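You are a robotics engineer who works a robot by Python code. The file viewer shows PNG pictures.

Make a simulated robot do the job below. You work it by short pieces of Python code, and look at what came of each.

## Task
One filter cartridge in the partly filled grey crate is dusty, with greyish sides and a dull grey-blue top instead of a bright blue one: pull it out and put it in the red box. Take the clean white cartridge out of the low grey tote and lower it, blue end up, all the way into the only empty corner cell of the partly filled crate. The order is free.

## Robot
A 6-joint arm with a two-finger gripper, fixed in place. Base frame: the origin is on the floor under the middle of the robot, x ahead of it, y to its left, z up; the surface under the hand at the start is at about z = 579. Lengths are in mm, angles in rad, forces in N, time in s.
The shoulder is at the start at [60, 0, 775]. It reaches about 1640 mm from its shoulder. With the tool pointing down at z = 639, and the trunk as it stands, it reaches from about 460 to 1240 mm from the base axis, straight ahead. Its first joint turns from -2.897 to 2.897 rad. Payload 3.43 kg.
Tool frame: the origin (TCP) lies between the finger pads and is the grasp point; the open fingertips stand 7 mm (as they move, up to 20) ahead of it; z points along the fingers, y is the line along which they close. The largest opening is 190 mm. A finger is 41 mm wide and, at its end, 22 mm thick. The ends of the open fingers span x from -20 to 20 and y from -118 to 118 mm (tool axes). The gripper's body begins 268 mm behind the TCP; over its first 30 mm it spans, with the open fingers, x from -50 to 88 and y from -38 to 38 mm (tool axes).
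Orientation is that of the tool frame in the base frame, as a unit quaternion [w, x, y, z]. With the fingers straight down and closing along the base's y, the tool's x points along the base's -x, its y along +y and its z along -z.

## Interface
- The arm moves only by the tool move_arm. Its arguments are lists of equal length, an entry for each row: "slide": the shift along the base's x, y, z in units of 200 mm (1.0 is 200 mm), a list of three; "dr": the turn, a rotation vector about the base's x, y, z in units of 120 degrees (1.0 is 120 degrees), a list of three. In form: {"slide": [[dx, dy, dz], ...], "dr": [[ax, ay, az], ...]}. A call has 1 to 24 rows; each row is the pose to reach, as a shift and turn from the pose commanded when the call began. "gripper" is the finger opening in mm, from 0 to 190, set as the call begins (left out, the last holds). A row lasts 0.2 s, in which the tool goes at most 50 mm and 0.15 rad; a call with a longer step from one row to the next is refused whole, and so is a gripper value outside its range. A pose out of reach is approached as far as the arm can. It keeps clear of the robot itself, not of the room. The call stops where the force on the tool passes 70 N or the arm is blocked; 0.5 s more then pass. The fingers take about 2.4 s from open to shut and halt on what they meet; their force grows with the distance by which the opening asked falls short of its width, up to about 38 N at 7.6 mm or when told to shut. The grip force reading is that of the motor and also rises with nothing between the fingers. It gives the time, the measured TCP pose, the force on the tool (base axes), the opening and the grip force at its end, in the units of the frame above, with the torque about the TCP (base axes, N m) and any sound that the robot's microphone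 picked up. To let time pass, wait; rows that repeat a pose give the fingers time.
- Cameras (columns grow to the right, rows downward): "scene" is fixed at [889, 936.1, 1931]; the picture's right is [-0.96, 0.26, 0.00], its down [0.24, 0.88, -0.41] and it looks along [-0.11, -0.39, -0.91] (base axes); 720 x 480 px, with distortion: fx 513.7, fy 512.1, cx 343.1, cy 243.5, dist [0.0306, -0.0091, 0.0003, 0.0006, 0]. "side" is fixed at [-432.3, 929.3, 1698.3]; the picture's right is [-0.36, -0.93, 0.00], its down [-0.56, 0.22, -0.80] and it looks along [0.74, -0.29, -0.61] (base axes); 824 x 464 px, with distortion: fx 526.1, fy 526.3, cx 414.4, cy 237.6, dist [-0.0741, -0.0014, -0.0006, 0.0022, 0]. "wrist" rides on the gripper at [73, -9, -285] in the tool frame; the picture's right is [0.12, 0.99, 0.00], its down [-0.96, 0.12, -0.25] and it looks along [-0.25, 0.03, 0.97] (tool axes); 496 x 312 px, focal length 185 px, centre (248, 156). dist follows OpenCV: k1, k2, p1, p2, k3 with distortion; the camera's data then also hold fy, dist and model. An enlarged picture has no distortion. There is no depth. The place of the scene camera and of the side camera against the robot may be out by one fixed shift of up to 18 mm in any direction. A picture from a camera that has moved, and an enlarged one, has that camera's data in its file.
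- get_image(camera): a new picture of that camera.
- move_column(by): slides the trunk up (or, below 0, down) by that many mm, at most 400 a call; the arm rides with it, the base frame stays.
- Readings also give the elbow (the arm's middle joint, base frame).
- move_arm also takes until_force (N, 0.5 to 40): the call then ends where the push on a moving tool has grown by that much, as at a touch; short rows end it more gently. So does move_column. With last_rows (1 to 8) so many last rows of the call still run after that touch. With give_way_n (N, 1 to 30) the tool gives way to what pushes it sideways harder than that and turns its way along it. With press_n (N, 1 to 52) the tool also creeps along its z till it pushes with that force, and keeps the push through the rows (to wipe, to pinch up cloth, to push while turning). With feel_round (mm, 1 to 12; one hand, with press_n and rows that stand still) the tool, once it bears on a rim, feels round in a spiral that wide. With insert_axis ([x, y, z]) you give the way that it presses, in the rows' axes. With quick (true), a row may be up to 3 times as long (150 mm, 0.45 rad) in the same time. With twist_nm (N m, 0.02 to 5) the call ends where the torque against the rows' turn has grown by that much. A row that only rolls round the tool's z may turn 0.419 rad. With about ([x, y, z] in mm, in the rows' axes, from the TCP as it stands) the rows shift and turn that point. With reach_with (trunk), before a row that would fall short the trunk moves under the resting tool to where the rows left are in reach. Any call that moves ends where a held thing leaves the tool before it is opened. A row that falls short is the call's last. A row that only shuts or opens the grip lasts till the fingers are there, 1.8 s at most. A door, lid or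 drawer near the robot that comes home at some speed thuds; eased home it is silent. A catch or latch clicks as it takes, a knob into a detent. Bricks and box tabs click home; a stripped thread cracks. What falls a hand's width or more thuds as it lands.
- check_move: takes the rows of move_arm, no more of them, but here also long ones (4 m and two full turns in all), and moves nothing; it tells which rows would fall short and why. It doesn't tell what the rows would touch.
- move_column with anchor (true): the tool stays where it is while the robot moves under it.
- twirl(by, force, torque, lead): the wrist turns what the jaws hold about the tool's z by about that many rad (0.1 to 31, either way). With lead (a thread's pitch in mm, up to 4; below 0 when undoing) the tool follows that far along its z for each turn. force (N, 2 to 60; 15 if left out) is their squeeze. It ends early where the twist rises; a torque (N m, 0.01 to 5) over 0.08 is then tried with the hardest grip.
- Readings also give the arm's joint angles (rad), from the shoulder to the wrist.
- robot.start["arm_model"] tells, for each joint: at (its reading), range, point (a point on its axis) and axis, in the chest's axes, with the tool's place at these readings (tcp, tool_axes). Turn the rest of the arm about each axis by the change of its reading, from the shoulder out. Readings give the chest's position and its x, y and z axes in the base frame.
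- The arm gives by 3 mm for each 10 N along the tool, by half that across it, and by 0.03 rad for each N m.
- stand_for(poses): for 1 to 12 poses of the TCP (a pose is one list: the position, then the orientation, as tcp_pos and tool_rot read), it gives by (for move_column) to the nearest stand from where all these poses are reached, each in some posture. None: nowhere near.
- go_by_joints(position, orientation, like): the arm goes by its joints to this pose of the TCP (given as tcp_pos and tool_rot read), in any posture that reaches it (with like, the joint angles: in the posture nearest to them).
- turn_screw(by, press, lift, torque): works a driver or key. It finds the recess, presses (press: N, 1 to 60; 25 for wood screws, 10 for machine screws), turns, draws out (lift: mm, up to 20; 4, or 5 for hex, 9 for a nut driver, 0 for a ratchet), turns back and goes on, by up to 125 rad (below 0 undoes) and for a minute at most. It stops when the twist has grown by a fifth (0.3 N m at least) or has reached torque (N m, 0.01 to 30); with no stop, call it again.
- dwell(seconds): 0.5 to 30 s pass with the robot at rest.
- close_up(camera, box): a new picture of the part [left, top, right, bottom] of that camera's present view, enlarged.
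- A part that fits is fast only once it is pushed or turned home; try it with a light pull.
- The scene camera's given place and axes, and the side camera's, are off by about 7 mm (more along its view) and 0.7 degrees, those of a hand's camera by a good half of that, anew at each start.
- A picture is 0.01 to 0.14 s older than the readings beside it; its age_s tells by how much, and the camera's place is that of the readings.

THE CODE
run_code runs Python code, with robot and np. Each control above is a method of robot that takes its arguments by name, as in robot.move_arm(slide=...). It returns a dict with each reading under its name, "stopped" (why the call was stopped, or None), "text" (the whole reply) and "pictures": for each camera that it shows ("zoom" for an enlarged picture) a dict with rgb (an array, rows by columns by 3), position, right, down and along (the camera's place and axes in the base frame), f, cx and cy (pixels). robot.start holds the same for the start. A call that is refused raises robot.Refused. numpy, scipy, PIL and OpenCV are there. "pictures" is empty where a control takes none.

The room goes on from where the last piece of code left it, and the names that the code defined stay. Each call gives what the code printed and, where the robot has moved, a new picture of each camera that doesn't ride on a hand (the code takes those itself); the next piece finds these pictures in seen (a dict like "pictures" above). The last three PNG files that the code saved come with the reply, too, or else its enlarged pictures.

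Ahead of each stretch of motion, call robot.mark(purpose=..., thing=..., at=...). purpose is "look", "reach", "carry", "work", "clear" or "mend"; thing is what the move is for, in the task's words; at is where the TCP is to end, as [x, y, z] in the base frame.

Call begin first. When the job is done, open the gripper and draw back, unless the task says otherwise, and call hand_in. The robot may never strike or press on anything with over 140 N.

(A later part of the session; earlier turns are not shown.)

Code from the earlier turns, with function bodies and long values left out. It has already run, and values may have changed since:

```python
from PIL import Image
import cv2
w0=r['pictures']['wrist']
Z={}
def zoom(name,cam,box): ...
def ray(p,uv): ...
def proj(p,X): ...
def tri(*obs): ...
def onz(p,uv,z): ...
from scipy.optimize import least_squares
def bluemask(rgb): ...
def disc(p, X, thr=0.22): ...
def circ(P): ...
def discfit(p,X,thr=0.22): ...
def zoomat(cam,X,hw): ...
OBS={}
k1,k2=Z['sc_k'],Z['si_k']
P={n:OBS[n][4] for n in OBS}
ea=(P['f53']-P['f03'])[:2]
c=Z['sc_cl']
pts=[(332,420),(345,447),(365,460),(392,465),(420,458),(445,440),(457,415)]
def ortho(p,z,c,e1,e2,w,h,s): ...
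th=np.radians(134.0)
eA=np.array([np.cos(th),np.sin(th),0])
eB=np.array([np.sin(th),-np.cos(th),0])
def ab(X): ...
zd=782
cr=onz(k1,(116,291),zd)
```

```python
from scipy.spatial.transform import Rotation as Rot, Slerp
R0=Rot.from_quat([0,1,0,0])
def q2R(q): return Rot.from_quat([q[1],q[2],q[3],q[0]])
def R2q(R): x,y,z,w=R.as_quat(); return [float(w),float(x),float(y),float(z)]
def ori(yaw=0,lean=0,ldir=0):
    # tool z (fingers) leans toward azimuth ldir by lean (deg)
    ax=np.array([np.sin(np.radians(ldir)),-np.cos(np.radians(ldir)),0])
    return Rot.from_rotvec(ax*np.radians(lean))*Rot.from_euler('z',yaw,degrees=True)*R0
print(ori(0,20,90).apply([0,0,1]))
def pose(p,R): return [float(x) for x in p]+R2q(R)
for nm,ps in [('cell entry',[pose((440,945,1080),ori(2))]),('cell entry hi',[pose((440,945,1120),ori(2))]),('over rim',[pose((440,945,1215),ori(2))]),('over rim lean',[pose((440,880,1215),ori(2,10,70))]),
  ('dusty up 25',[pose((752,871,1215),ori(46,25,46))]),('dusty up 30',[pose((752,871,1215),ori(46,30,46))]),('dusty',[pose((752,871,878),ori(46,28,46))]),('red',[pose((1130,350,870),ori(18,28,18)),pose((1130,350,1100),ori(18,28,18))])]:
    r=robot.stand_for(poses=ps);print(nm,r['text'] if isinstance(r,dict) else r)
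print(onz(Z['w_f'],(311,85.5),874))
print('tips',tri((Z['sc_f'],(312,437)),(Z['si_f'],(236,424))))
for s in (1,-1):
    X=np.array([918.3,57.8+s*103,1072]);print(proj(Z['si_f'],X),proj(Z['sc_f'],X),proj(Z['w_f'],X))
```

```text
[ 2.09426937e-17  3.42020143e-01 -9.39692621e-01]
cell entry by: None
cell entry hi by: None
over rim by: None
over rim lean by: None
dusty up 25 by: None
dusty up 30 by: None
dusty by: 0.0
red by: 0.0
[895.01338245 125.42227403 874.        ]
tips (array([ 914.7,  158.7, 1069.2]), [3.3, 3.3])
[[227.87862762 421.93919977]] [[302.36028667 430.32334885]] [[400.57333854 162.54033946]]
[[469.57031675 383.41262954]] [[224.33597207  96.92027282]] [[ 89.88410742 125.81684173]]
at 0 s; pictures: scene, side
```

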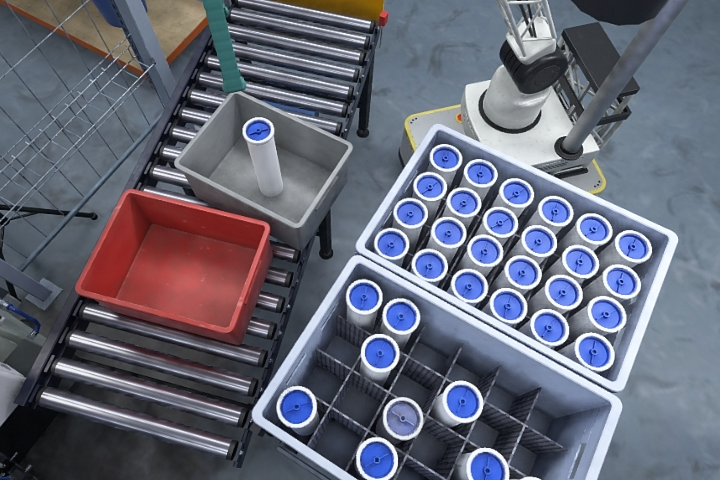

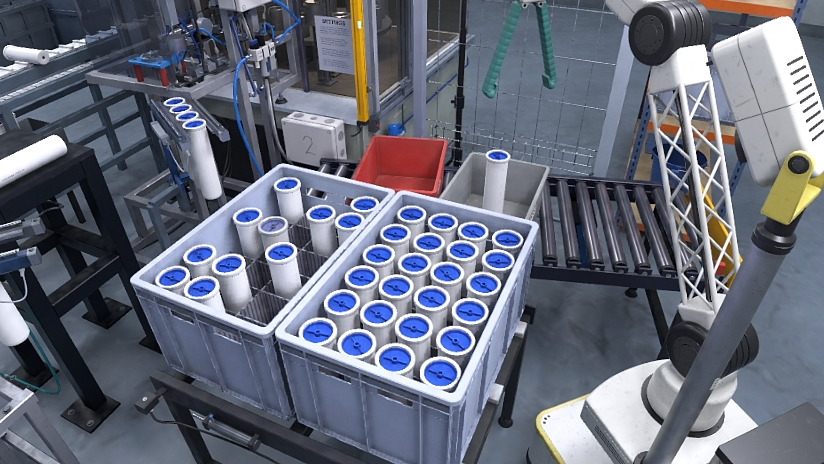

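```python
cmdP=np.array(robot.start['tcp_pos'],float); cmdR=R0
def rows(ps):
    return dict(slide=[((np.array(p)-cmdP)/200).tolist() for p,R in ps],dr=[((R*cmdR.inv()).as_rotvec()/np.radians(120)).tolist() for p,R in ps])
def wd(p,R,tr=0):
    w=np.array(p)-415*R.apply([0,0,1]); return round(float(np.linalg.norm(w-[60.5,0,774.7+tr])))
for p,R in [((440,945,880),ori(2)),((440,945,1000),ori(2)),((440,945,1030),ori(2)),((440,945,1080),ori(2)),((440,945,1110),ori(2)),((752,871,1215),ori(46,30,46)),((752,871,1215),ori(46,25,46))]:
    r=robot.check_move(**rows([((700,500,1100),ori(0)),(p,R)]))
    print(p,wd(p,R),wd(p,R,90),r['text'],'|',robot.stand_for(poses=[pose(p,R)])['text'])
```

```text
(440, 945, 880) 1144 1106 every row is in reach | by: 0.0
(440, 945, 1000) 1203 1158 every row is in reach | by: None
(440, 945, 1030) 1219 1172 every row is in reach | by: None
(440, 945, 1080) 1247 1198 would fall short: row 2 (row 2: joint 5 at its end (1 is at the shoulder); short by 48.0 mm and 0.017 rad; the last pose is in reach with the trunk moved by 50.0 mm; with reach_with the robot looks for a place from which the rows are in reach) | by: None
(440, 945, 1110) 1265 1214 would fall short: row 2 (row 2: joint 5 at its end (1 is at the shoulder); short by 93.0 mm and 0.017 rad; no clear posture reaches the last pose from here; it does with the tool turned by [0.524, 0.017, 0.0] rad about the base axes; with reach_with the robot looks for a place from which the rows are in reach) | by: None
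(752, 871, 1215) 1208 1151 every row is in reach | by: None
(752, 871, 1215) 1243 1186 would fall short: row 2 (row 2: the arm is stretched; short by 56.0 mm and 0.14 rad; the last pose is in reach with the trunk moved by 50.0 mm; with reach_with the robot looks for a place from which the rows are in reach) | by: None
at 0 s; pictures: scene, side
```

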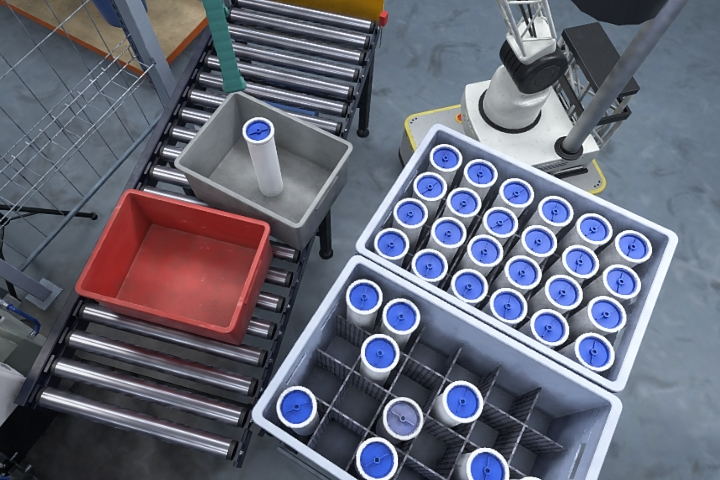

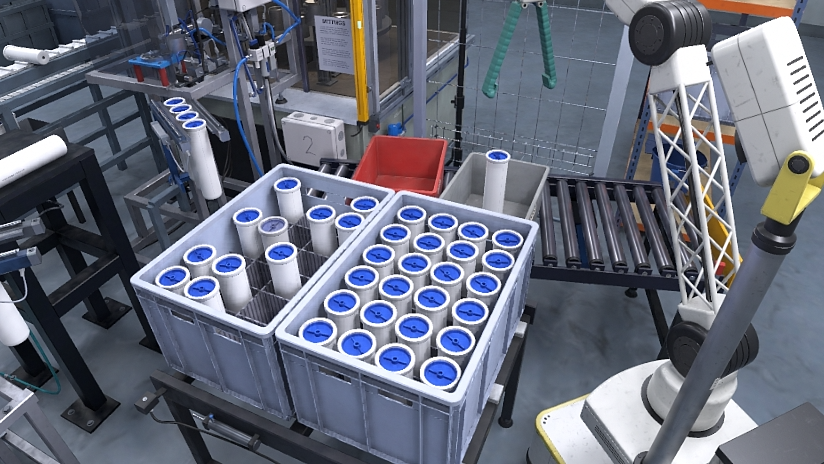

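```python
AM=robot.start['arm_model']
qa=np.array(AM['at']);PT=np.array(AM['point']);AX=np.array(AM['axis']);RG=np.array(AM['range'])
def fk(q,tr=0):
    p=np.array(AM['tcp'],float);R=R0
    for i in reversed(range(7)):
        if i==2: continue
        r=Rot.from_rotvec(AX[i]/np.linalg.norm(AX[i])*(q[i]-qa[i]))
        p=PT[i]+r.apply(p-PT[i]);R=r*R
    return p+[0.5,1,774.3+tr],R
idx=[0,1,3,4,5,6]
def ik(p,R,tr=0,q0=None):
    q=np.array(qa if q0 is None else q0,float)
    if q0 is None: q[0]=-np.arctan2(p[1],p[0]-60)
    def f(x):
        qq=q.copy();qq[idx]=x;pp,RR=fk(qq,tr)
        return np.r_[pp-p,400*(RR*R.inv()).as_rotvec()]
    lo=np.full(6,-9.);lo[2]=0.16
    r=least_squares(f,np.maximum(q[idx],lo+0.05),bounds=(lo,np.full(6,9.)));q[idx]=r.x
    return q,np.linalg.norm(r.fun)
for p,R in [((440,945,880),ori(2)),((440,945,1060),ori(2)),((440,945,1080),ori(2)),((440,945,1080),ori(2,3,70)),((440,945,1080),ori(2,3,180)),((440,945,1110),ori(2)),((893,124,1060),ori(0)),((893,124,1150),ori(0)),((893,124,1215),ori(0)),((700,300,1215),ori(0)),((600,300,1215),ori(0)),((500,600,1215),ori(0)),((450,800,1215),ori(0,5,65)),((450,860,1215),ori(0,10,65)),((440,880,1215),ori(0,15,65)),((440,870,1205),ori(0,20,65)),((752,871,1215),ori(46,30,46)),((752,871,1215),ori(46,25,46)),((752,871,878),ori(46,28,46))]:
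    q,e=ik(np.array(p,float),R,90);print(p,wd(p,R,90),q.round(2),round(e,1))
```

```text
(440, 945, 880) 1106 [-1.19  0.73  0.    1.06 -0.    1.35  1.15] 0.0
(440, 945, 1060) 1187 [-1.19  0.75  0.    0.66 -0.    1.73  1.15] 0.0
(440, 945, 1080) 1198 [-1.19  0.77  0.    0.58 -0.    1.79  1.15] 0.0
(440, 945, 1080) 1179 [-1.19  0.71  0.    0.71  0.    1.67  1.15] 0.0
(440, 945, 1080) 1204 [-1.17  0.8   0.    0.53  0.05  1.84  1.15] 0.0
(440, 945, 1110) 1214 [-1.19  0.81  0.    0.43 -0.    1.9   1.15] 0.0
(893, 124, 1060) 1040 [-0.15  0.41  0.    1.29 -0.    1.44  0.15] 0.0
(893, 124, 1150) 1095 [-0.15  0.42  0.    1.1  -0.    1.62  0.15] 0.0
(893, 124, 1215) 1138 [-0.15  0.45  0.    0.92 -0.    1.77  0.15] 0.0
(700, 300, 1215) 1041 [-0.44  0.22  0.    1.28 -0.    1.64  0.44] 0.0
(600, 300, 1215) 983 [-0.51  0.08  0.    1.45 -0.    1.6   0.51] 0.0
(500, 600, 1215) 1067 [-0.94  0.27  0.    1.2  -0.    1.67  0.94] 0.0
(450, 800, 1215) 1145 [-1.12  0.47  0.    0.89  0.    1.69  1.12] 0.0
(450, 860, 1215) 1156 [-1.15  0.5   0.    0.84 -0.    1.62  1.15] 0.0
(440, 880, 1215) 1135 [-1.17  0.46  0.    0.94 -0.01  1.49  1.17] 0.0
(440, 870, 1205) 1089 [-1.16  0.37  0.    1.12 -0.01  1.3   1.16] 0.0
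(752, 871, 1215) 1151 [-0.92  0.54  0.    0.87 -0.06  1.21  0.12] 0.0
(752, 871, 1215) 1186 [-0.92  0.63  0.    0.67 -0.05  1.41  0.11] 0.0
(752, 871, 878) 994 [-0.92  0.59  0.    1.43 -0.09  0.64  0.18] 0.0
at 0 s; pictures: none, as the robot has not moved
```

```python
from scipy.interpolate import PchipInterpolator
def path(wps,step=42,astep=0.12,ease=(True,True),start=None):
    p0,Rs=(cmdP,cmdR) if start is None else start
    Pp=np.array([p0]+[np.array(p,float) for p,R in wps]);V=np.array([np.zeros(3)]+[(R*Rs.inv()).as_rotvec() for p,R in wps])
    d=np.maximum(np.linalg.norm(np.diff(Pp,axis=0),axis=1)/step,np.linalg.norm(np.diff(V,axis=0),axis=1)/astep)
    s=np.r_[0,np.cumsum(np.maximum(d,1e-6))]
    F=PchipInterpolator(s,np.c_[Pp,V]);ss=np.linspace(0,s[-1],600);Y=F(ss)
    L=np.r_[0,np.cumsum(np.maximum(np.linalg.norm(np.diff(Y[:,:3],axis=0),axis=1)/step,np.linalg.norm(np.diff(Y[:,3:],axis=0),axis=1)/astep))]
    n=1
    while True:
        w=np.ones(n)
        for i,k in enumerate((0.35,0.7)):
            if i<n:
                if ease[0]: w[i]=min(w[i],k)
                if ease[1]: w[-1-i]=min(w[-1-i],k)
        if w.sum()>=L[-1]: break
        n+=1
    t=np.cumsum(w)/w.sum()*L[-1]
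    Y=F(np.interp(t,L,ss))
    return [(y[:3],Rot.from_rotvec(y[3:])*Rs) for y in Y]
def show(r):
    print({k:r.get(k) for k in ['stopped','clock','tcp_pos','tool_rot','force','wrist_torque','width','finger_force','joint angles','trunk travel left (down, up)']})
    extra=[k for k in r if k not in robot.start]
    if extra: print({k:r[k] for k in extra})
def go(ps,**kw):
    global cmdP,cmdR,last
    r=robot.move_arm(**rows(ps),**kw);last=r
    if r['stopped']: cmdP=np.array(r['tcp_pos'],float);cmdR=q2R(r['tool_rot']);print(r['text'])
    else: cmdP,cmdR=np.array(ps[-1][0],float),ps[-1][1]
    show(r);return r
ps=path([((899,117,985),ori(0)),((896.5,125,920),ori(0))])
print(len(ps))
robot.mark(purpose='reach',thing='clean white cartridge',at=[896.5,125,870])
r=go(ps,gripper=112)
def wz(name,box): return zoom(name,'wrist',box)
wz('w1',[180,115,316,200])
X=np.array([892,124,900.])
for nm,cam,hw in [('sc1','scene',62),('si1','side',70)]:
    Z[nm]=zoomat(cam,X,hw);Image.fromarray(Z[nm]['rgb']).save(nm+'.png')
```

```text
7
{'stopped': None, 'clock': 1.9, 'tcp_pos': [897.1, 124.1, 920.8], 'tool_rot': [0.001, 0.0, 1.0, -0.001], 'force': [0.4, -0.4, 0.1], 'wrist_torque': [-0.02, 0.0, 0.01], 'width': 111.1, 'finger_force': 0.1, 'joint angles': [-0.148, 0.422, 0.0, 1.365, -0.003, 1.353, 0.15], 'trunk travel left (down, up)': [-150.0, 90.0]}
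{"joints allow a turn about the tool's z of": [2.793, -3.142]}
w1 (312, 496, 3) {'position': array([ 822.5,  116.2, 1207.2]), 'right': array([-0.1176,  0.993 , -0.0026]), 'down': array([0.9619, 0.1145, 0.2482]), 'along': array([ 0.2469,  0.0267, -0.9686]), 'f': 674.3, 'cx': 248.0, 'cy': 150.5, 'age_s': 0.021}
at 2 s; pictures: scene, side, w1.png, sc1.png, si1.png
```

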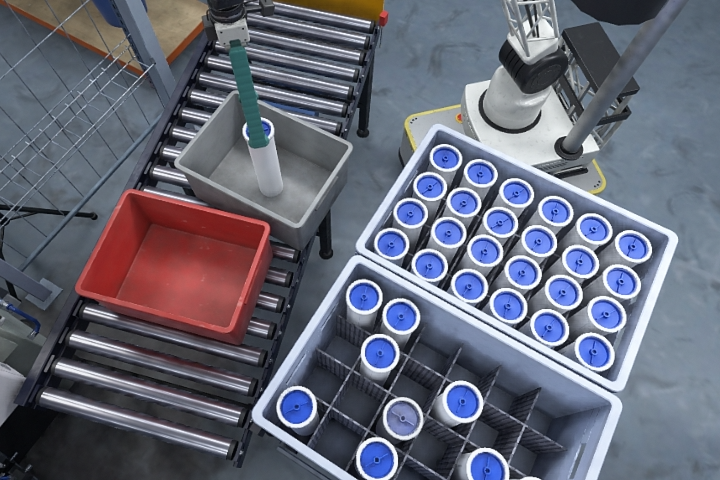

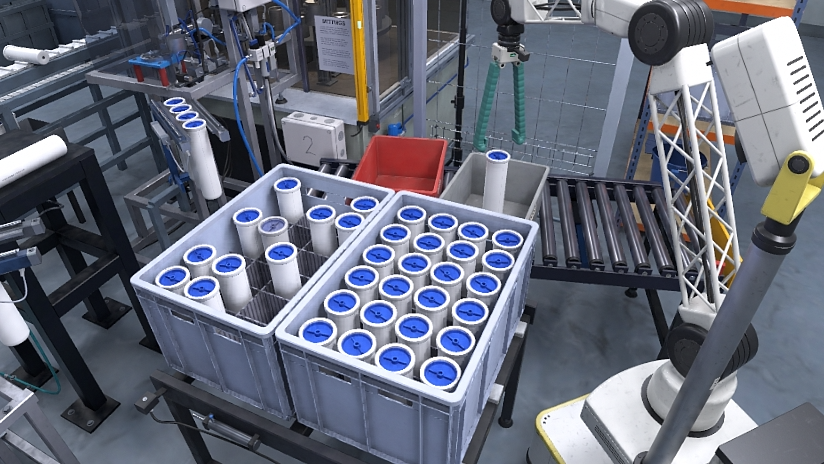

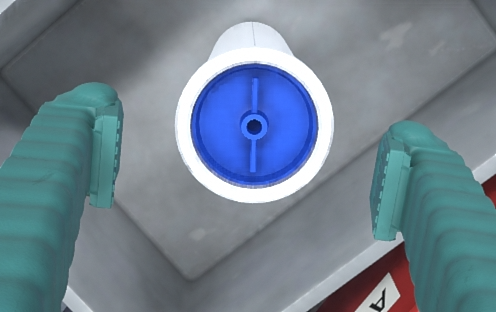

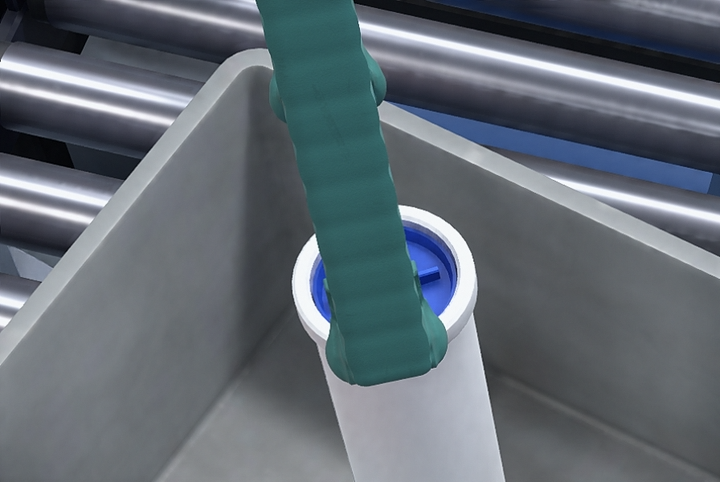

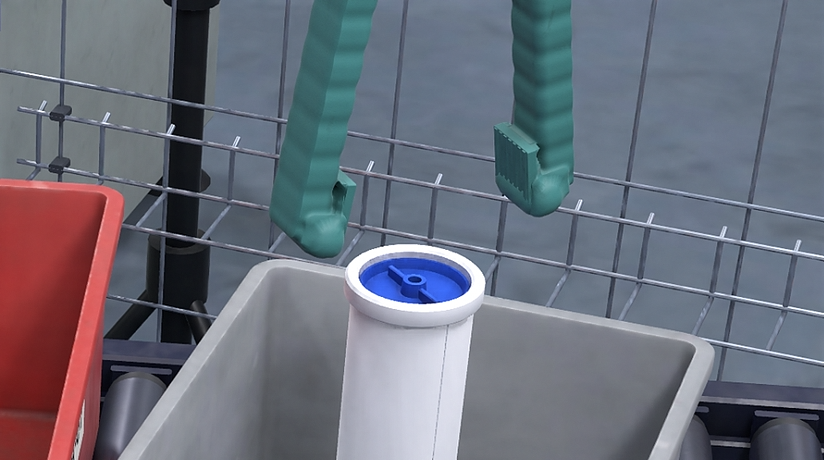

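```python
w1,s1,c1=Z['w1'],Z['si1'],Z['sc1']
print('pad -y,-x',tri((w1,(117,116)),(s1,(527,153))))
print('pad -y,+x',tri((w1,(110,208)),(s1,(495,128))))
print('pad +y,-x',tri((w1,(390,150)),(s1,(356,184))))
for z in (935,940): print([onz(w1,q,z).round(1) for q in [(117,116),(110,208),(390,150),(376,239)]])
print('hub',tri((w1,(254,127)),(s1,(414.5,279.5))),tri((w1,(254,127)),(Z['sc_cl'],(322.5,100))),tri((w1,(254,127)),(Z['w_f'],(311,85.5))),tri((s1,(414.5,279.5)),(Z['sc_cl'],(322.5,100))))
print(discfit(w1,np.array([892,124,874.])))
def ony(p,uv,y):
    o,d=ray(p,uv); return o+d*(y-o[1])/d[1]
def onx(p,uv,x):
    o,d=ray(p,uv); return o+d*(x-o[0])/d[0]
print('scene finger edges',[ony(c1,q,188).round(1) for q in [(326,355),(447,342)]],[ony(c1,q,60).round(1) for q in [(270,97),(386,86)]],[ony(c1,q,203).round(1) for q in [(305,200),(396,190),(352,385),(430,372)]])
print('side finger outline',[onx(s1,q,880).round(1) for q in [(356,184),(527,153),(343,247),(298,240),(300,222),(572,172),(570,20),(346,5),(540,216),(322,258)]])
```

```text
pad -y,-x (array([879.4,  67.7, 946.4]), [3.3, 3.3])
pad -y,+x (array([918. ,  66.6, 944.6]), [4.1, 4.1])
pad +y,-x (array([878.6, 175.5, 949.3]), [4.2, 4.2])
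[array([883.7,  68.4, 935. ]), array([924. ,  68.3, 935. ]), array([884.7, 182.4, 935. ]), array([924.5, 183.1, 935. ])]
[array([882.6,  69.3, 940. ]), array([922.1,  69.1, 940. ]), array([883.5, 181.2, 940. ]), array([922.6, 181.9, 940. ])]
hub (array([892.7, 123.7, 872.8]), [4.1, 4.1]) (array([890.7, 127.5, 879.3]), [3.0, 3.0]) (array([896.1, 126.9, 866.9]), [0.5, 0.5]) (array([887.8, 122.9, 873.2]), [1.0, 1.0])
(array([253.8326989 , 125.98427657]), array([894.33407666, 126.80313468,  31.5683238 ]), np.float64(0.242609179979844))
scene finger edges [array([918.1, 188. , 916.8]), array([869. , 188. , 907.6])] [array([915.8,  60. , 926.2]), array([867.2,  60. , 917.9])] [array([ 909.2,  203. , 1032.1]), array([ 875.6,  203. , 1026.7]), array([910.8, 203. , 913.8]), array([878.8, 203. , 910.8])]
side finger outline [array([880. , 170.1, 945.7]), array([880. ,  63.4, 945.2]), array([880. , 174.6, 908.2]), array([880. , 203.2, 918. ]), array([880. , 202.8, 928.8]), array([880. ,  32.1, 927.9]), array([ 880. ,   47. , 1021.1]), array([ 880. ,  186.1, 1051.6]), array([880. ,  49.3, 903.7]), array([880. , 187.2, 903.8])]
at 2 s; pictures: none, as the robot has not moved
```

```python
robot.mark(purpose='reach',thing='clean white cartridge',at=[896.5,126.7,868])
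r=go(path([((896.5,126.7,868),ori(0))],step=25))
r=go([(cmdP,cmdR)],gripper=62)
wz('w2',[180,115,316,200])
X=np.array([892,124,870.])
for nm,cam,hw in [('sc2','scene',70),('si2','side',70)]:
    Z[nm]=zoomat(cam,X-[0,0,60*(cam=='scene')],hw);Image.fromarray(Z[nm]['rgb']).save(nm+'.png')
grasp=last
```

```text
{'stopped': None, 'clock': 3.2, 'tcp_pos': [896.0, 125.2, 869.0], 'tool_rot': [0.001, 0.0, 1.0, -0.001], 'force': [-0.4, 0.4, 0.1], 'wrist_torque': [-0.01, 0.03, 0.02], 'width': 111.1, 'finger_force': 0.1, 'joint angles': [-0.15, 0.436, 0.0, 1.447, -0.002, 1.257, 0.152], 'trunk travel left (down, up)': [-150.0, 90.0]}
{"joints allow a turn about the tool's z of": [2.793, -3.142]}
{'stopped': None, 'clock': 4.4, 'tcp_pos': [895.5, 126.9, 869.2], 'tool_rot': [0.0, -0.001, 1.0, -0.002], 'force': [-0.5, 1.6, 0.7], 'wrist_torque': [0.01, -0.04, 0.02], 'width': 78.5, 'finger_force': 36.5, 'joint angles': [-0.152, 0.436, 0.0, 1.445, -0.003, 1.257, 0.152], 'trunk travel left (down, up)': [-150.0, 90.0]}
{'mean force': [0.11, 0.31, 0.52], "joints allow a turn about the tool's z of": [2.793, -3.142]}
w2 (312, 496, 3) {'position': array([ 822.8,  117.5, 1154.1]), 'right': array([-0.1197,  0.9928, -0.0031]), 'down': array([0.9613, 0.1166, 0.2493]), 'along': array([ 0.2479,  0.0268, -0.9684]), 'f': 674.3, 'cx': 248.0, 'cy': 150.5, 'age_s': 0.021}
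at 4 s; pictures: scene, side, w2.png, sc2.png, si2.png
```

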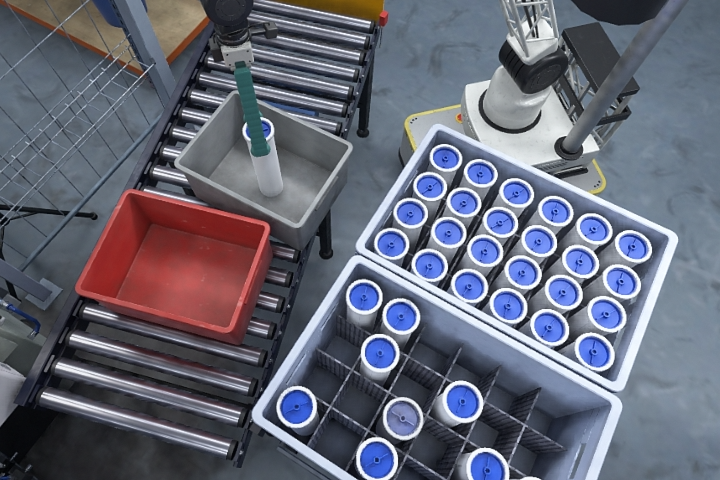

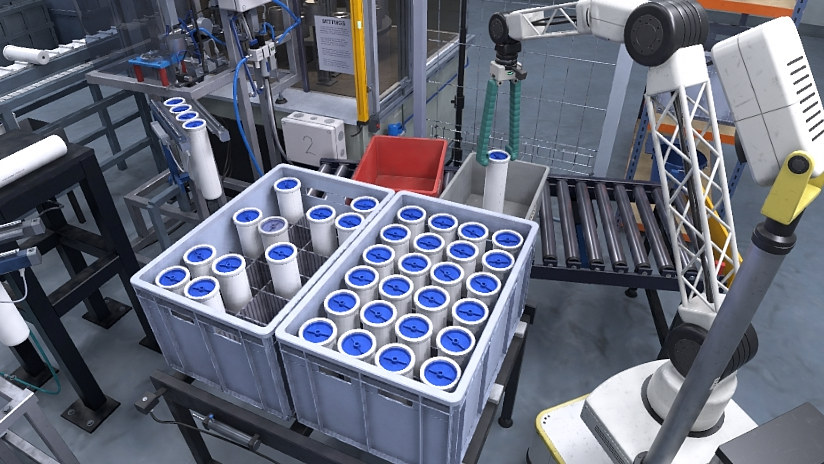

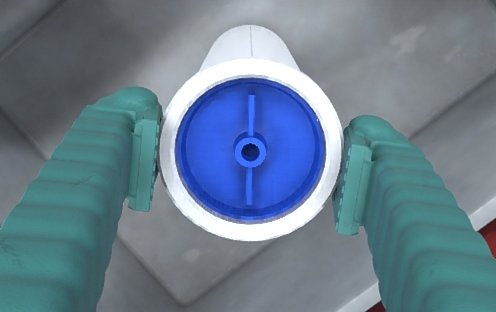

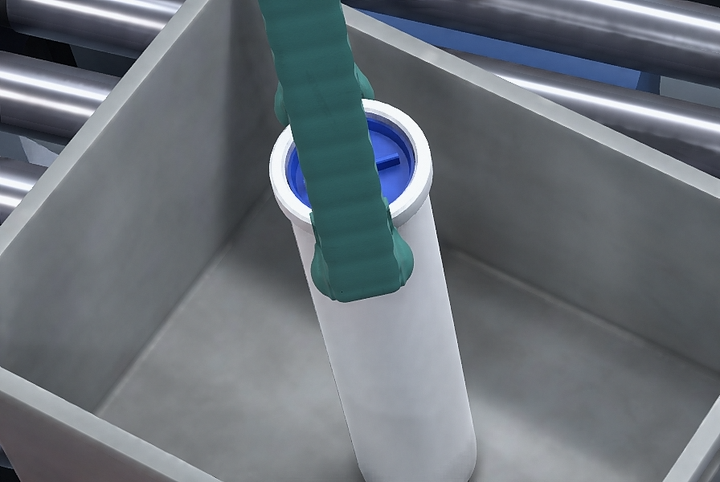

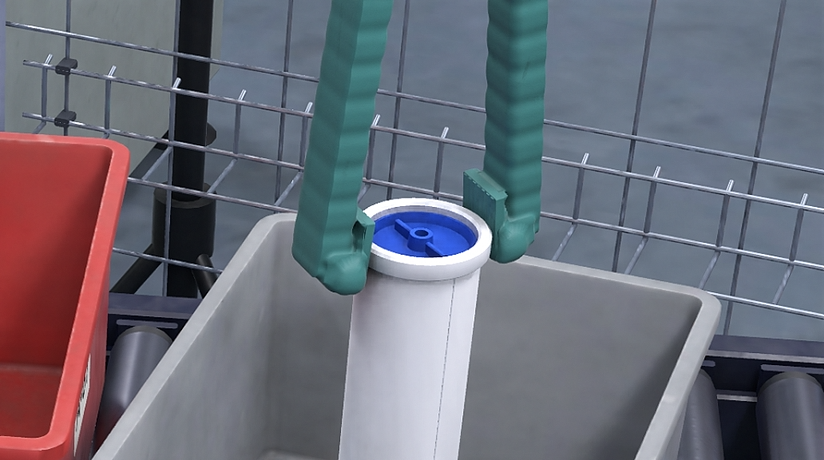

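```python
s2=Z['si2']
print('hub',onz(s2,(420.5,233),874))
print([onx(s2,q,876).round(1) for q in [(322,262),(339,100),(373,222),(540,222),(505,199)]],onx(s2,(294,255),909).round(1))
robot.mark(purpose='carry',thing='clean white cartridge',at=[445,945,880])
r=robot.move_column(by=90);show(r)
cmdP=cmdP+[0,0,90]
LEN=277
def frombottom(b,R): return np.array(b,float)-R.apply([4.5,0,LEN])
wps=[((894,127,1080),ori(0)),((800,215,1200),ori(0)),((640,430,1232),ori(1)),((500,700,1232),ori(2,3,60)),(frombottom((468,900,955),ori(2,8,60)),ori(2,8,60)),(frombottom((462,962,945),ori(2,10,60)),ori(2,10,60))]
ps=path(wps,step=48)
print(len(ps))
q=None
for p,R in ps:
    q,e=ik(p,R,90,q);b=p+R.apply([4.5,0,LEN]);print(p.round(),'bot',ab(b),b[2].round(),wd(p,R,90),q.round(2),round(e,1))
print(robot.check_move(**rows(ps[:24]))['text'])
wz('w3',[180,115,316,200])
```

```text
hub [887.56352079 122.26541845 874.        ]
[array([876. , 190.5, 875.1]), array([876. , 188.7, 973.1]), array([876. , 160.5, 894.2]), array([876. ,  51.5, 873. ]), array([876. ,  76.8, 892.4])] [909.  190.3 862.6]
{'stopped': None, 'clock': 6.1, 'tcp_pos': [896.0, 125.8, 958.3], 'tool_rot': [0.0, -0.001, 1.0, -0.001], 'force': [0.7, 0.6, -2.3], 'wrist_torque': [0.01, -0.04, -0.01], 'width': 78.5, 'finger_force': 37.7, 'joint angles': [-0.15, 0.436, 0.0, 1.445, -0.003, 1.257, 0.152], 'trunk travel left (down, up)': [-240.0, 0.0]}
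26
[896. 127. 974.] bot [-863.4 -283.2] 697.0 995 [-0.15  0.43  0.    1.42 -0.    1.29  0.15] 0.0
[ 896.  127. 1006.] bot [-863.1 -283.4] 729.0 1012 [-0.15  0.42  0.    1.37 -0.    1.35  0.15] 0.0
[ 895.  127. 1053.] bot [-862.3 -284.1] 776.0 1037 [-0.15  0.42  0.    1.29 -0.    1.43  0.15] 0.0
[ 891.  129. 1098.] bot [-857.5 -285.5] 821.0 1061 [-0.15  0.41  0.    1.22 -0.    1.51  0.15] 0.0
[ 872.  146. 1136.] bot [-832.3 -287.7] 859.0 1073 [-0.18  0.39  0.    1.18 -0.    1.58  0.18] 0.0
[ 846.  169. 1167.] bot [-797.8 -289.9] 890.0 1077 [-0.21  0.36  0.    1.16 -0.    1.62  0.21] 0.0
[ 818.  197. 1190.] bot [-758.4 -291.2] 913.0 1077 [-0.25  0.33  0.    1.16 -0.    1.65  0.25] 0.0
[ 788.  229. 1204.] bot [-714.6 -290.7] 927.0 1073 [-0.3   0.3   0.    1.18 -0.    1.66  0.3 ] 0.0
[ 759.  263. 1214.] bot [-669.5 -287.7] 937.0 1068 [-0.36  0.28  0.    1.2  -0.    1.67  0.36] 0.0
[ 730.  299. 1221.] bot [-624.2 -283. ] 944.0 1064 [-0.42  0.26  0.    1.21 -0.    1.67  0.41] 0.0
[ 703.  336. 1226.] bot [-578.8 -277.1] 949.0 1062 [-0.48  0.25  0.    1.21 -0.    1.68  0.47] 0.0
[ 677.  373. 1230.] bot [-533.4 -269.9] 953.0 1062 [-0.54  0.24  0.    1.22 -0.    1.68  0.53] 0.0
[ 651.  412. 1232.] bot [-488.1 -261.5] 955.0 1063 [-0.61  0.24  0.    1.21 -0.    1.69  0.59] 0.0
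[ 627.  451. 1232.] bot [-443.  -251.7] 955.0 1066 [-0.67  0.25  0.    1.2   0.    1.69  0.65] 0.0
[ 603.  490. 1232.] bot [-397.8 -240.5] 955.0 1070 [-0.73  0.26  0.    1.19  0.    1.69  0.71] 0.0
[ 580.  530. 1232.] bot [-352.7 -227.8] 955.0 1076 [-0.79  0.27  0.    1.17  0.    1.69  0.77] 0.0
[ 558.  571. 1232.] bot [-307.6 -213.5] 955.0 1084 [-0.85  0.29  0.    1.14  0.    1.69  0.82] 0.0
[ 537.  612. 1232.] bot [-262.8 -197.2] 955.0 1094 [-0.91  0.31  0.    1.11  0.    1.69  0.87] 0.0
[ 518.  654. 1232.] bot [-218.5 -178.8] 955.0 1106 [-0.96  0.34  0.    1.06  0.    1.7   0.92] 0.0
[ 501.  697. 1232.] bot [-174.9 -158. ] 955.0 1121 [-1.    0.38  0.    1.    0.    1.71  0.97] 0.0
[ 486.  740. 1232.] bot [-132.  -133.8] 955.0 1137 [-1.05  0.42  0.    0.93 -0.    1.72  1.01] 0.0
[ 474.  785. 1231.] bot [ -89.4 -106.3] 955.0 1153 [-1.09  0.47  0.    0.85 -0.    1.73  1.05] 0.0
[ 462.  829. 1231.] bot [-47.3 -76.6] 955.0 1170 [-1.12  0.52  0.    0.77 -0.01  1.74  1.09] 0.0
[ 452.  874. 1229.] bot [ -5.7 -45.8] 955.0 1187 [-1.16  0.58  0.    0.66 -0.02  1.75  1.12] 0.0
[ 445.  905. 1222.] bot [ 22.4 -23.6] 949.0 1195 [-1.18  0.62  0.    0.6  -0.02  1.75  1.14] 0.0
[ 442.  920. 1218.] bot [ 36.2 -12.3] 945.0 1199 [-1.19  0.64  0.    0.58 -0.02  1.75  1.15] 0.0
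every row is in reach
w3 (312, 496, 3) {'position': array([ 822.5,  117.6, 1243. ]), 'right': array([-1.183e-01,  9.930e-01, -4.000e-04]), 'down': array([0.9613, 0.1145, 0.2504]), 'along': array([ 0.2486,  0.0293, -0.9682]), 'f': 674.3, 'cx': 248.0, 'cy': 150.5, 'age_s': 0.036}
at 6 s; pictures: scene, side, w3.png
```

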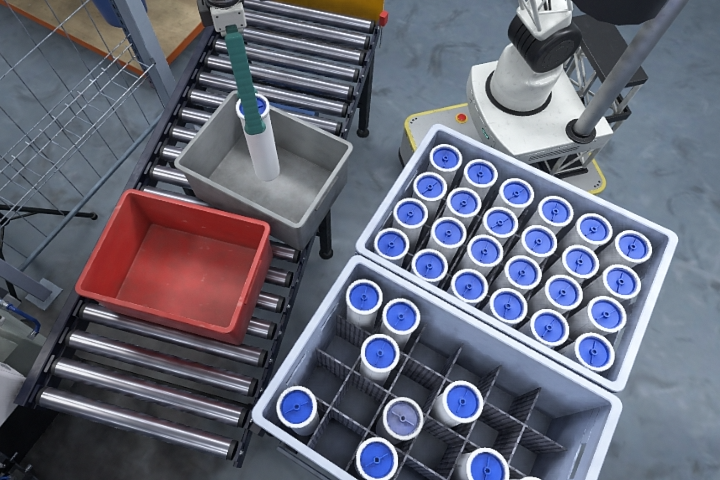

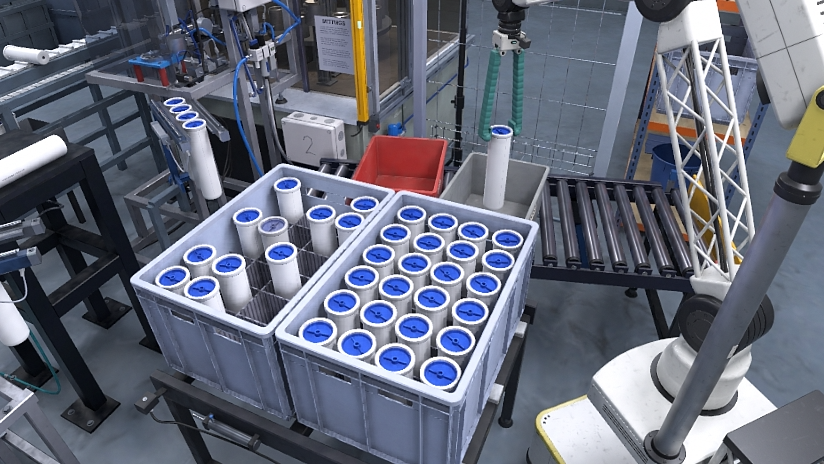

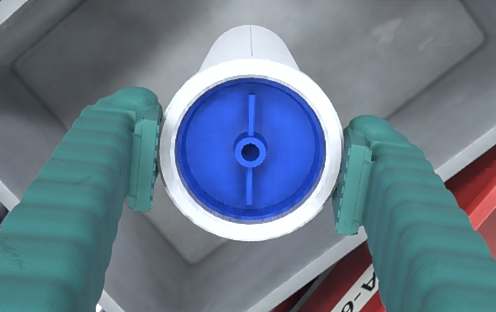

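```python
p=zoomat('side',np.array([890,124,820.]),90);Z['si3']=p;Image.fromarray(p['rgb']).save('si3.png')
print(proj(p,[[853,122,682],[853,122,672],[853,122,692]]))
Rl=ori(2,10,70)
wps=[((884,139,1060),ori(0)),((805,225,1188),ori(0)),((655,430,1232),ori(1)),((515,700,1232),ori(2,3,70)),(frombottom((462,950,948),Rl),Rl)]
ps=path(wps,step=49.5)
print(len(ps))
q=None
for p,R in ps:
    q,e=ik(p,R,90,q);b=p+R.apply([4.5,0,LEN]);print(p.round(),'bot',ab(b),b[2].round(),wd(p,R,90),q.round(2),round(e,1))
if len(ps)<=24:
    t=robot.check_move(**rows(ps))['text'];print(t)
    if 'every row' in t: r=go(ps)
```

```text
[[420.10193376 414.50713489]
 [418.84701214 425.34805277]
 [421.36532237 403.59307297]]
24
[896. 127. 975.] bot [-862.8 -283.2] 698.0 995 [-0.15  0.43  0.    1.42 -0.    1.29  0.15] 0.0
[ 893.  130. 1008.] bot [-858.7 -283.3] 731.0 1011 [-0.15  0.42  0.    1.37 -0.    1.35  0.15] 0.0
[ 885.  138. 1055.] bot [-847.4 -283.6] 778.0 1032 [-0.16  0.4   0.    1.31 -0.    1.43  0.16] 0.0
[ 871.  152. 1098.] bot [-827.8 -283.7] 821.0 1049 [-0.18  0.39  0.    1.26 -0.    1.5   0.18] 0.0
[ 851.  173. 1136.] bot [-798.7 -283.4] 859.0 1062 [-0.21  0.36  0.    1.22 -0.    1.56  0.21] 0.0
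[ 827.  199. 1169.] bot [-763.3 -282.5] 892.0 1070 [-0.25  0.34  0.    1.19 -0.    1.61  0.25] 0.0
[ 800.  231. 1191.] bot [-721.  -280.1] 914.0 1072 [-0.3   0.32  0.    1.18 -0.    1.64  0.3 ] 0.0
[ 771.  267. 1205.] bot [-675.2 -276.2] 928.0 1070 [-0.36  0.3   0.    1.19 -0.    1.66  0.36] 0.0
[ 742.  304. 1216.] bot [-628.8 -271.1] 939.0 1069 [-0.42  0.28  0.    1.19 -0.    1.67  0.41] 0.0
[ 714.  342. 1224.] bot [-581.9 -264.8] 947.0 1069 [-0.48  0.27  0.    1.19 -0.    1.68  0.47] 0.0
[ 687.  381. 1229.] bot [-534.8 -257.4] 952.0 1070 [-0.55  0.26  0.    1.19 -0.    1.69  0.53] 0.0
[ 661.  421. 1232.] bot [-487.7 -248.5] 955.0 1072 [-0.61  0.26  0.    1.18 -0.    1.7   0.59] 0.0
[ 636.  462. 1232.] bot [-440.8 -237.7] 955.0 1075 [-0.68  0.27  0.    1.17  0.    1.7   0.66] 0.0
[ 611.  504. 1232.] bot [-393.6 -225.3] 955.0 1080 [-0.74  0.28  0.    1.15  0.    1.7   0.71] 0.0
[ 588.  545. 1232.] bot [-346.4 -211.3] 955.0 1086 [-0.8   0.3   0.    1.13  0.01  1.7   0.77] 0.0
[ 566.  588. 1232.] bot [-299.2 -195.5] 955.0 1095 [-0.86  0.32  0.    1.1   0.01  1.7   0.83] 0.0
[ 545.  631. 1232.] bot [-252.2 -177.9] 955.0 1106 [-0.91  0.35  0.    1.06  0.01  1.71  0.88] 0.0
[ 525.  675. 1232.] bot [-205.6 -158.3] 955.0 1120 [-0.96  0.38  0.    1.    0.01  1.71  0.93] 0.0
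[ 507.  720. 1232.] bot [-159.6 -136.6] 955.0 1135 [-1.01  0.42  0.    0.94  0.01  1.73  0.98] 0.0
[ 491.  765. 1230.] bot [-113.2 -111.7] 954.0 1150 [-1.05  0.46  0.    0.87  0.01  1.73  1.02] 0.0
[ 476.  810. 1228.] bot [-66.8 -84.1] 952.0 1163 [-1.09  0.5   0.    0.8   0.01  1.73  1.06] 0.0
[ 463.  856. 1225.] bot [-20.5 -54.1] 950.0 1177 [-1.13  0.55  0.    0.73  0.01  1.73  1.09] 0.0
[ 454.  889. 1222.] bot [ 11.6 -32. ] 949.0 1186 [-1.15  0.59  0.    0.67  0.01  1.73  1.12] 0.0
[ 450.  905. 1221.] bot [ 27.5 -20.6] 948.0 1191 [-1.16  0.61  0.    0.63  0.01  1.73  1.13] 0.0
every row is in reach
{'stopped': None, 'clock': 11.6, 'tcp_pos': [450.3, 903.2, 1222.6], 'tool_rot': [0.03, -0.017, 0.996, 0.08], 'force': [0.0, -0.3, -4.5], 'wrist_torque': [-0.05, 0.01, 0.02], 'width': 78.5, 'finger_force': 37.9, 'joint angles': [-1.157, 0.613, 0.0, 0.618, 0.016, 1.74, 1.126], 'trunk travel left (down, up)': [-240.0, 0.0]}
{"joints allow a turn about the tool's z of": [1.745, -4.014]}
at 12 s; pictures: scene, side, si3.png
```

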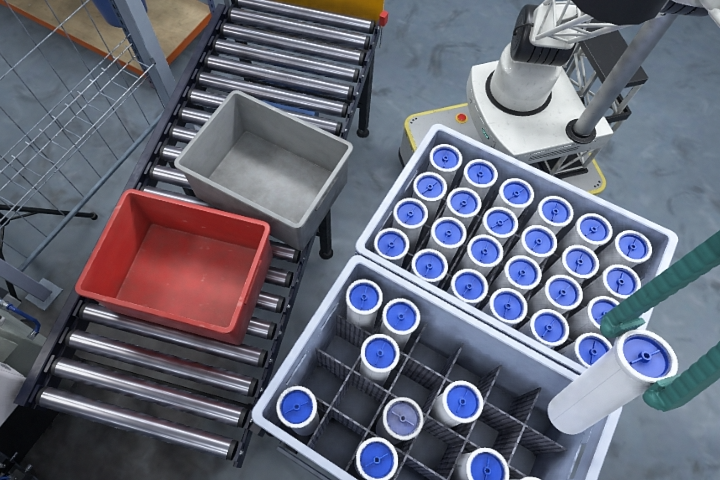

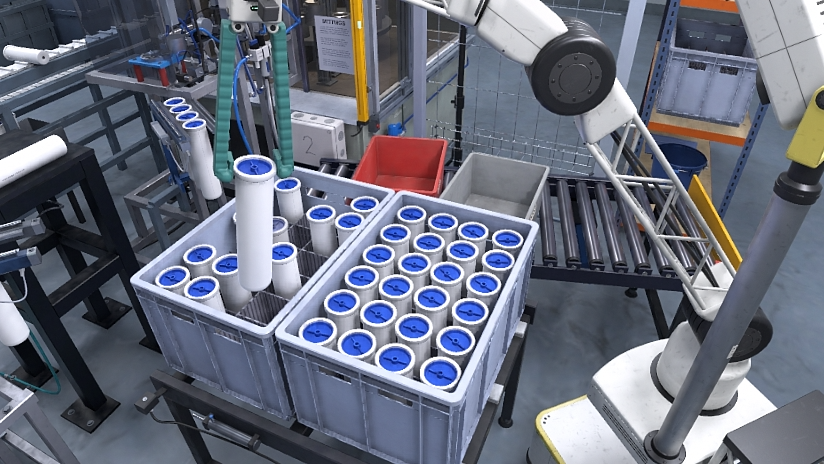

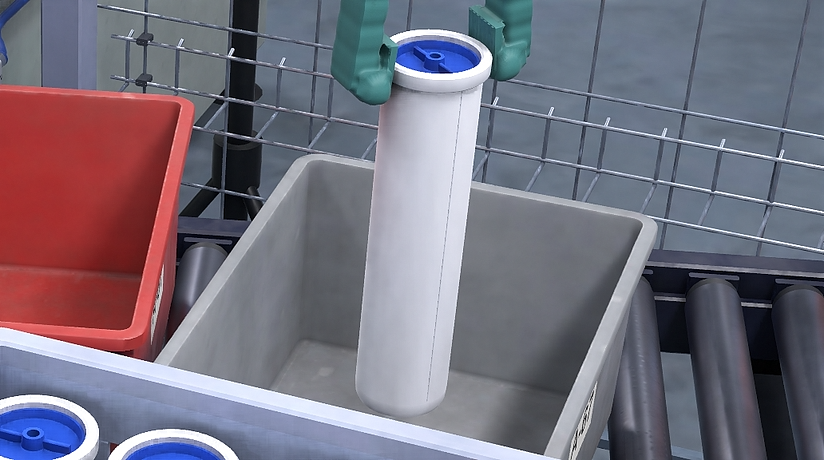

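```python
def held(r):
    p=np.array(r['tcp_pos']);R=q2R(r['tool_rot'])
    return p+R.apply([4.5,0,-5]),p+R.apply([4.5,0,LEN])
top,bot=held(last);print(top,bot)
hov=last
zoom('sc4','scene',[525,315,705,440])
zoom('si4','side',[130,148,390,298])
wz('w4',[168,100,328,200])
for n in ('sc4','si4','w4'): print(proj(Z[n],[top,bot]))
```

```text
[ 445.52539253  902.26694344 1227.24570005] [461.61702873 947.51197523 949.36452699]
sc4 (482, 720, 3) {'position': array([ 889. ,  936.1, 1931. ]), 'right': array([-0.9649,  0.2626,  0.    ]), 'down': array([ 0.2397,  0.8808, -0.4082]), 'along': array([-0.1072, -0.3939, -0.9129]), 'f': 1984.9, 'cx': -677.7, 'cy': -273.2, 'age_s': 0.035}
si4 (460, 824, 3) {'position': array([-432.3,  929.3, 1698.3]), 'right': array([-0.3635, -0.9316,  0.    ]), 'down': array([-0.5644,  0.2202, -0.7956]), 'along': array([ 0.7412, -0.2892, -0.6058]), 'f': 1570.4, 'cx': 885.5, 'cy': 274.5, 'age_s': 0.022}
w4 (312, 496, 3) {'position': array([ 363.9,  845.7, 1498.1]), 'right': array([-0.1579,  0.9758,  0.1515]), 'down': array([0.9419, 0.1028, 0.3197]), 'along': array([ 0.2965,  0.1932, -0.9353]), 'f': 573.2, 'cx': 248.0, 'cy': 174.6, 'age_s': 0.024}
[[504.85623309 153.43127886]
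 [201.79261111 379.5966017 ]]
[[396.48100396  63.81060818]
 [402.22079275 409.25721469]]
[[250.53344711 166.86207545]
 [248.8010077  100.20541839]]
at 12 s; pictures: sc4.png, si4.png, w4.png
```

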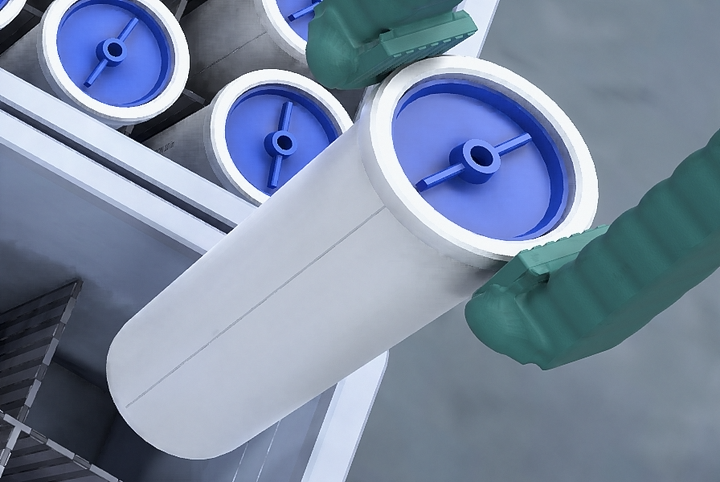

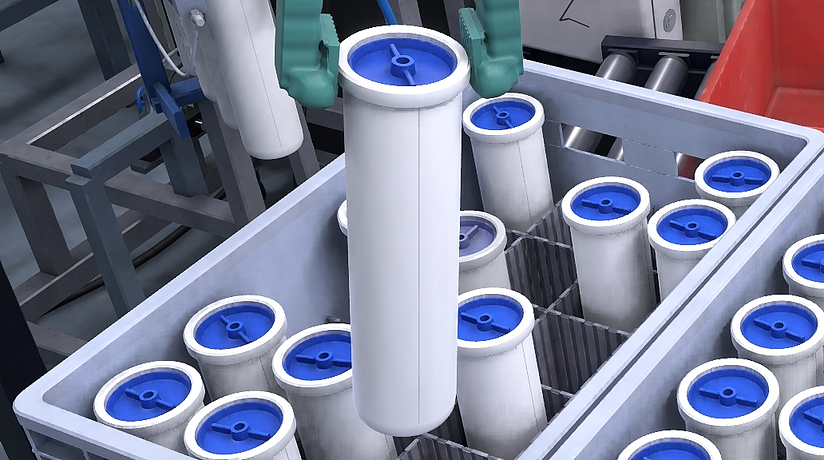

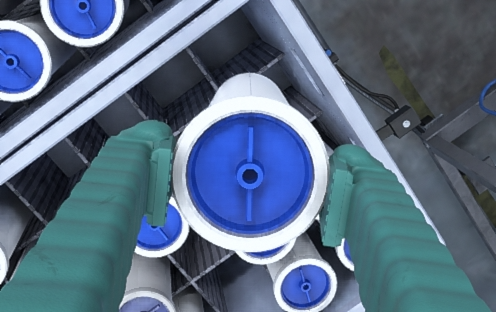

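```python
def hub(p,X,rad=5.5):
    # dark hub hole in a top view at the height of X
    s=8;W=40
    o=ortho(p,X[2],X,np.array([1.,0,0]),np.array([0,1.,0]),W,W,s).astype(np.float32)
    g=o[...,2]
    yy,xx=np.mgrid[-64:65,-64:65]/s;rr=np.hypot(xx,yy)
    k=((rr>4.3)&(rr<6.3))/((rr>4.3)&(rr<6.3)).sum()-(rr<3.7)/(rr<3.7).sum()
    sc_=cv2.filter2D(g,-1,k.astype(np.float32));sc_[:50]=sc_[-50:]=-99;sc_[:,:50]=sc_[:,-50:]=-99
    v,u=np.unravel_index(sc_.argmax(),sc_.shape)
    o=o.astype(np.uint8).copy();cv2.circle(o,(int(u),int(v)),32,(255,0,0),2)
    return proj(p,[X[0]+u/s-W/2,X[1]+v/s-W/2,X[2]])[0],sc_.max(),cv2.resize(o,(120,120))
def wzoomat(X,hw=42):
    p=robot.get_image(camera='wrist')['pictures']['wrist'];u,v=proj(p,X)[0];hh=hw*312/496
    u=min(max(u,hw),496-hw); v=min(max(v,hh),312-hh)
    return robot.close_up(camera='wrist',box=[int(u-hw),int(v-hh),int(u+hw),int(v+hh)])['pictures']['zoom']
def XY(a,b,z): X=cr+a*eA+b*eB; X[2]=z; return X
PTS=dict(P);PTS.pop('clean')
PTS['dusty']=np.array([751.7,871.2,883]);PTS['c53']=XY(41,226,883);PTS['c52']=XY(39,135,883);PTS['c43']=XY(-51,225,883)
PTS['f52']=XY(38,-272,883);PTS['f43']=XY(-53,-181,883);PTS['f42']=XY(-55,-271,883);PTS['f33']=XY(-147,-180,883);PTS['f02']=XY(-426,-270,885)
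obs=[];tiles=[]
for n,X in PTS.items():
    row=[]
    for cam in ('scene','side','wrist','w0'):
        if cam=='w0': p=w0
        elif cam=='wrist': p=wzoomat(X)
        elif n in OBS: p=OBS[n][0 if cam=='scene' else 2]
        else: p=zoomat(cam,X,62 if cam=='scene' else 70)
        uv,s,t=hub(p,X)
        ok=s>(12 if cam=='w0' else 35)
        if cam=='w0' and n not in('f03','f02','c00'): ok=False
        cv2.putText(t,'%s %d'%(n,s),(2,12),0,0.45,(0,255,0) if ok else (255,0,0),1)
        row.append(t)
        if ok: obs.append((n,'wrist' if cam=='w0' else cam,p,uv))
    tiles.append(np.vstack(row))
h=(len(tiles)+1)//2
if len(tiles)%2: tiles.append(tiles[0]*0)
Image.fromarray(np.vstack([np.hstack(tiles[:h]),np.hstack(tiles[h:])])).save('tiles.png')
```

```text
at 12 s; pictures: tiles.png
```

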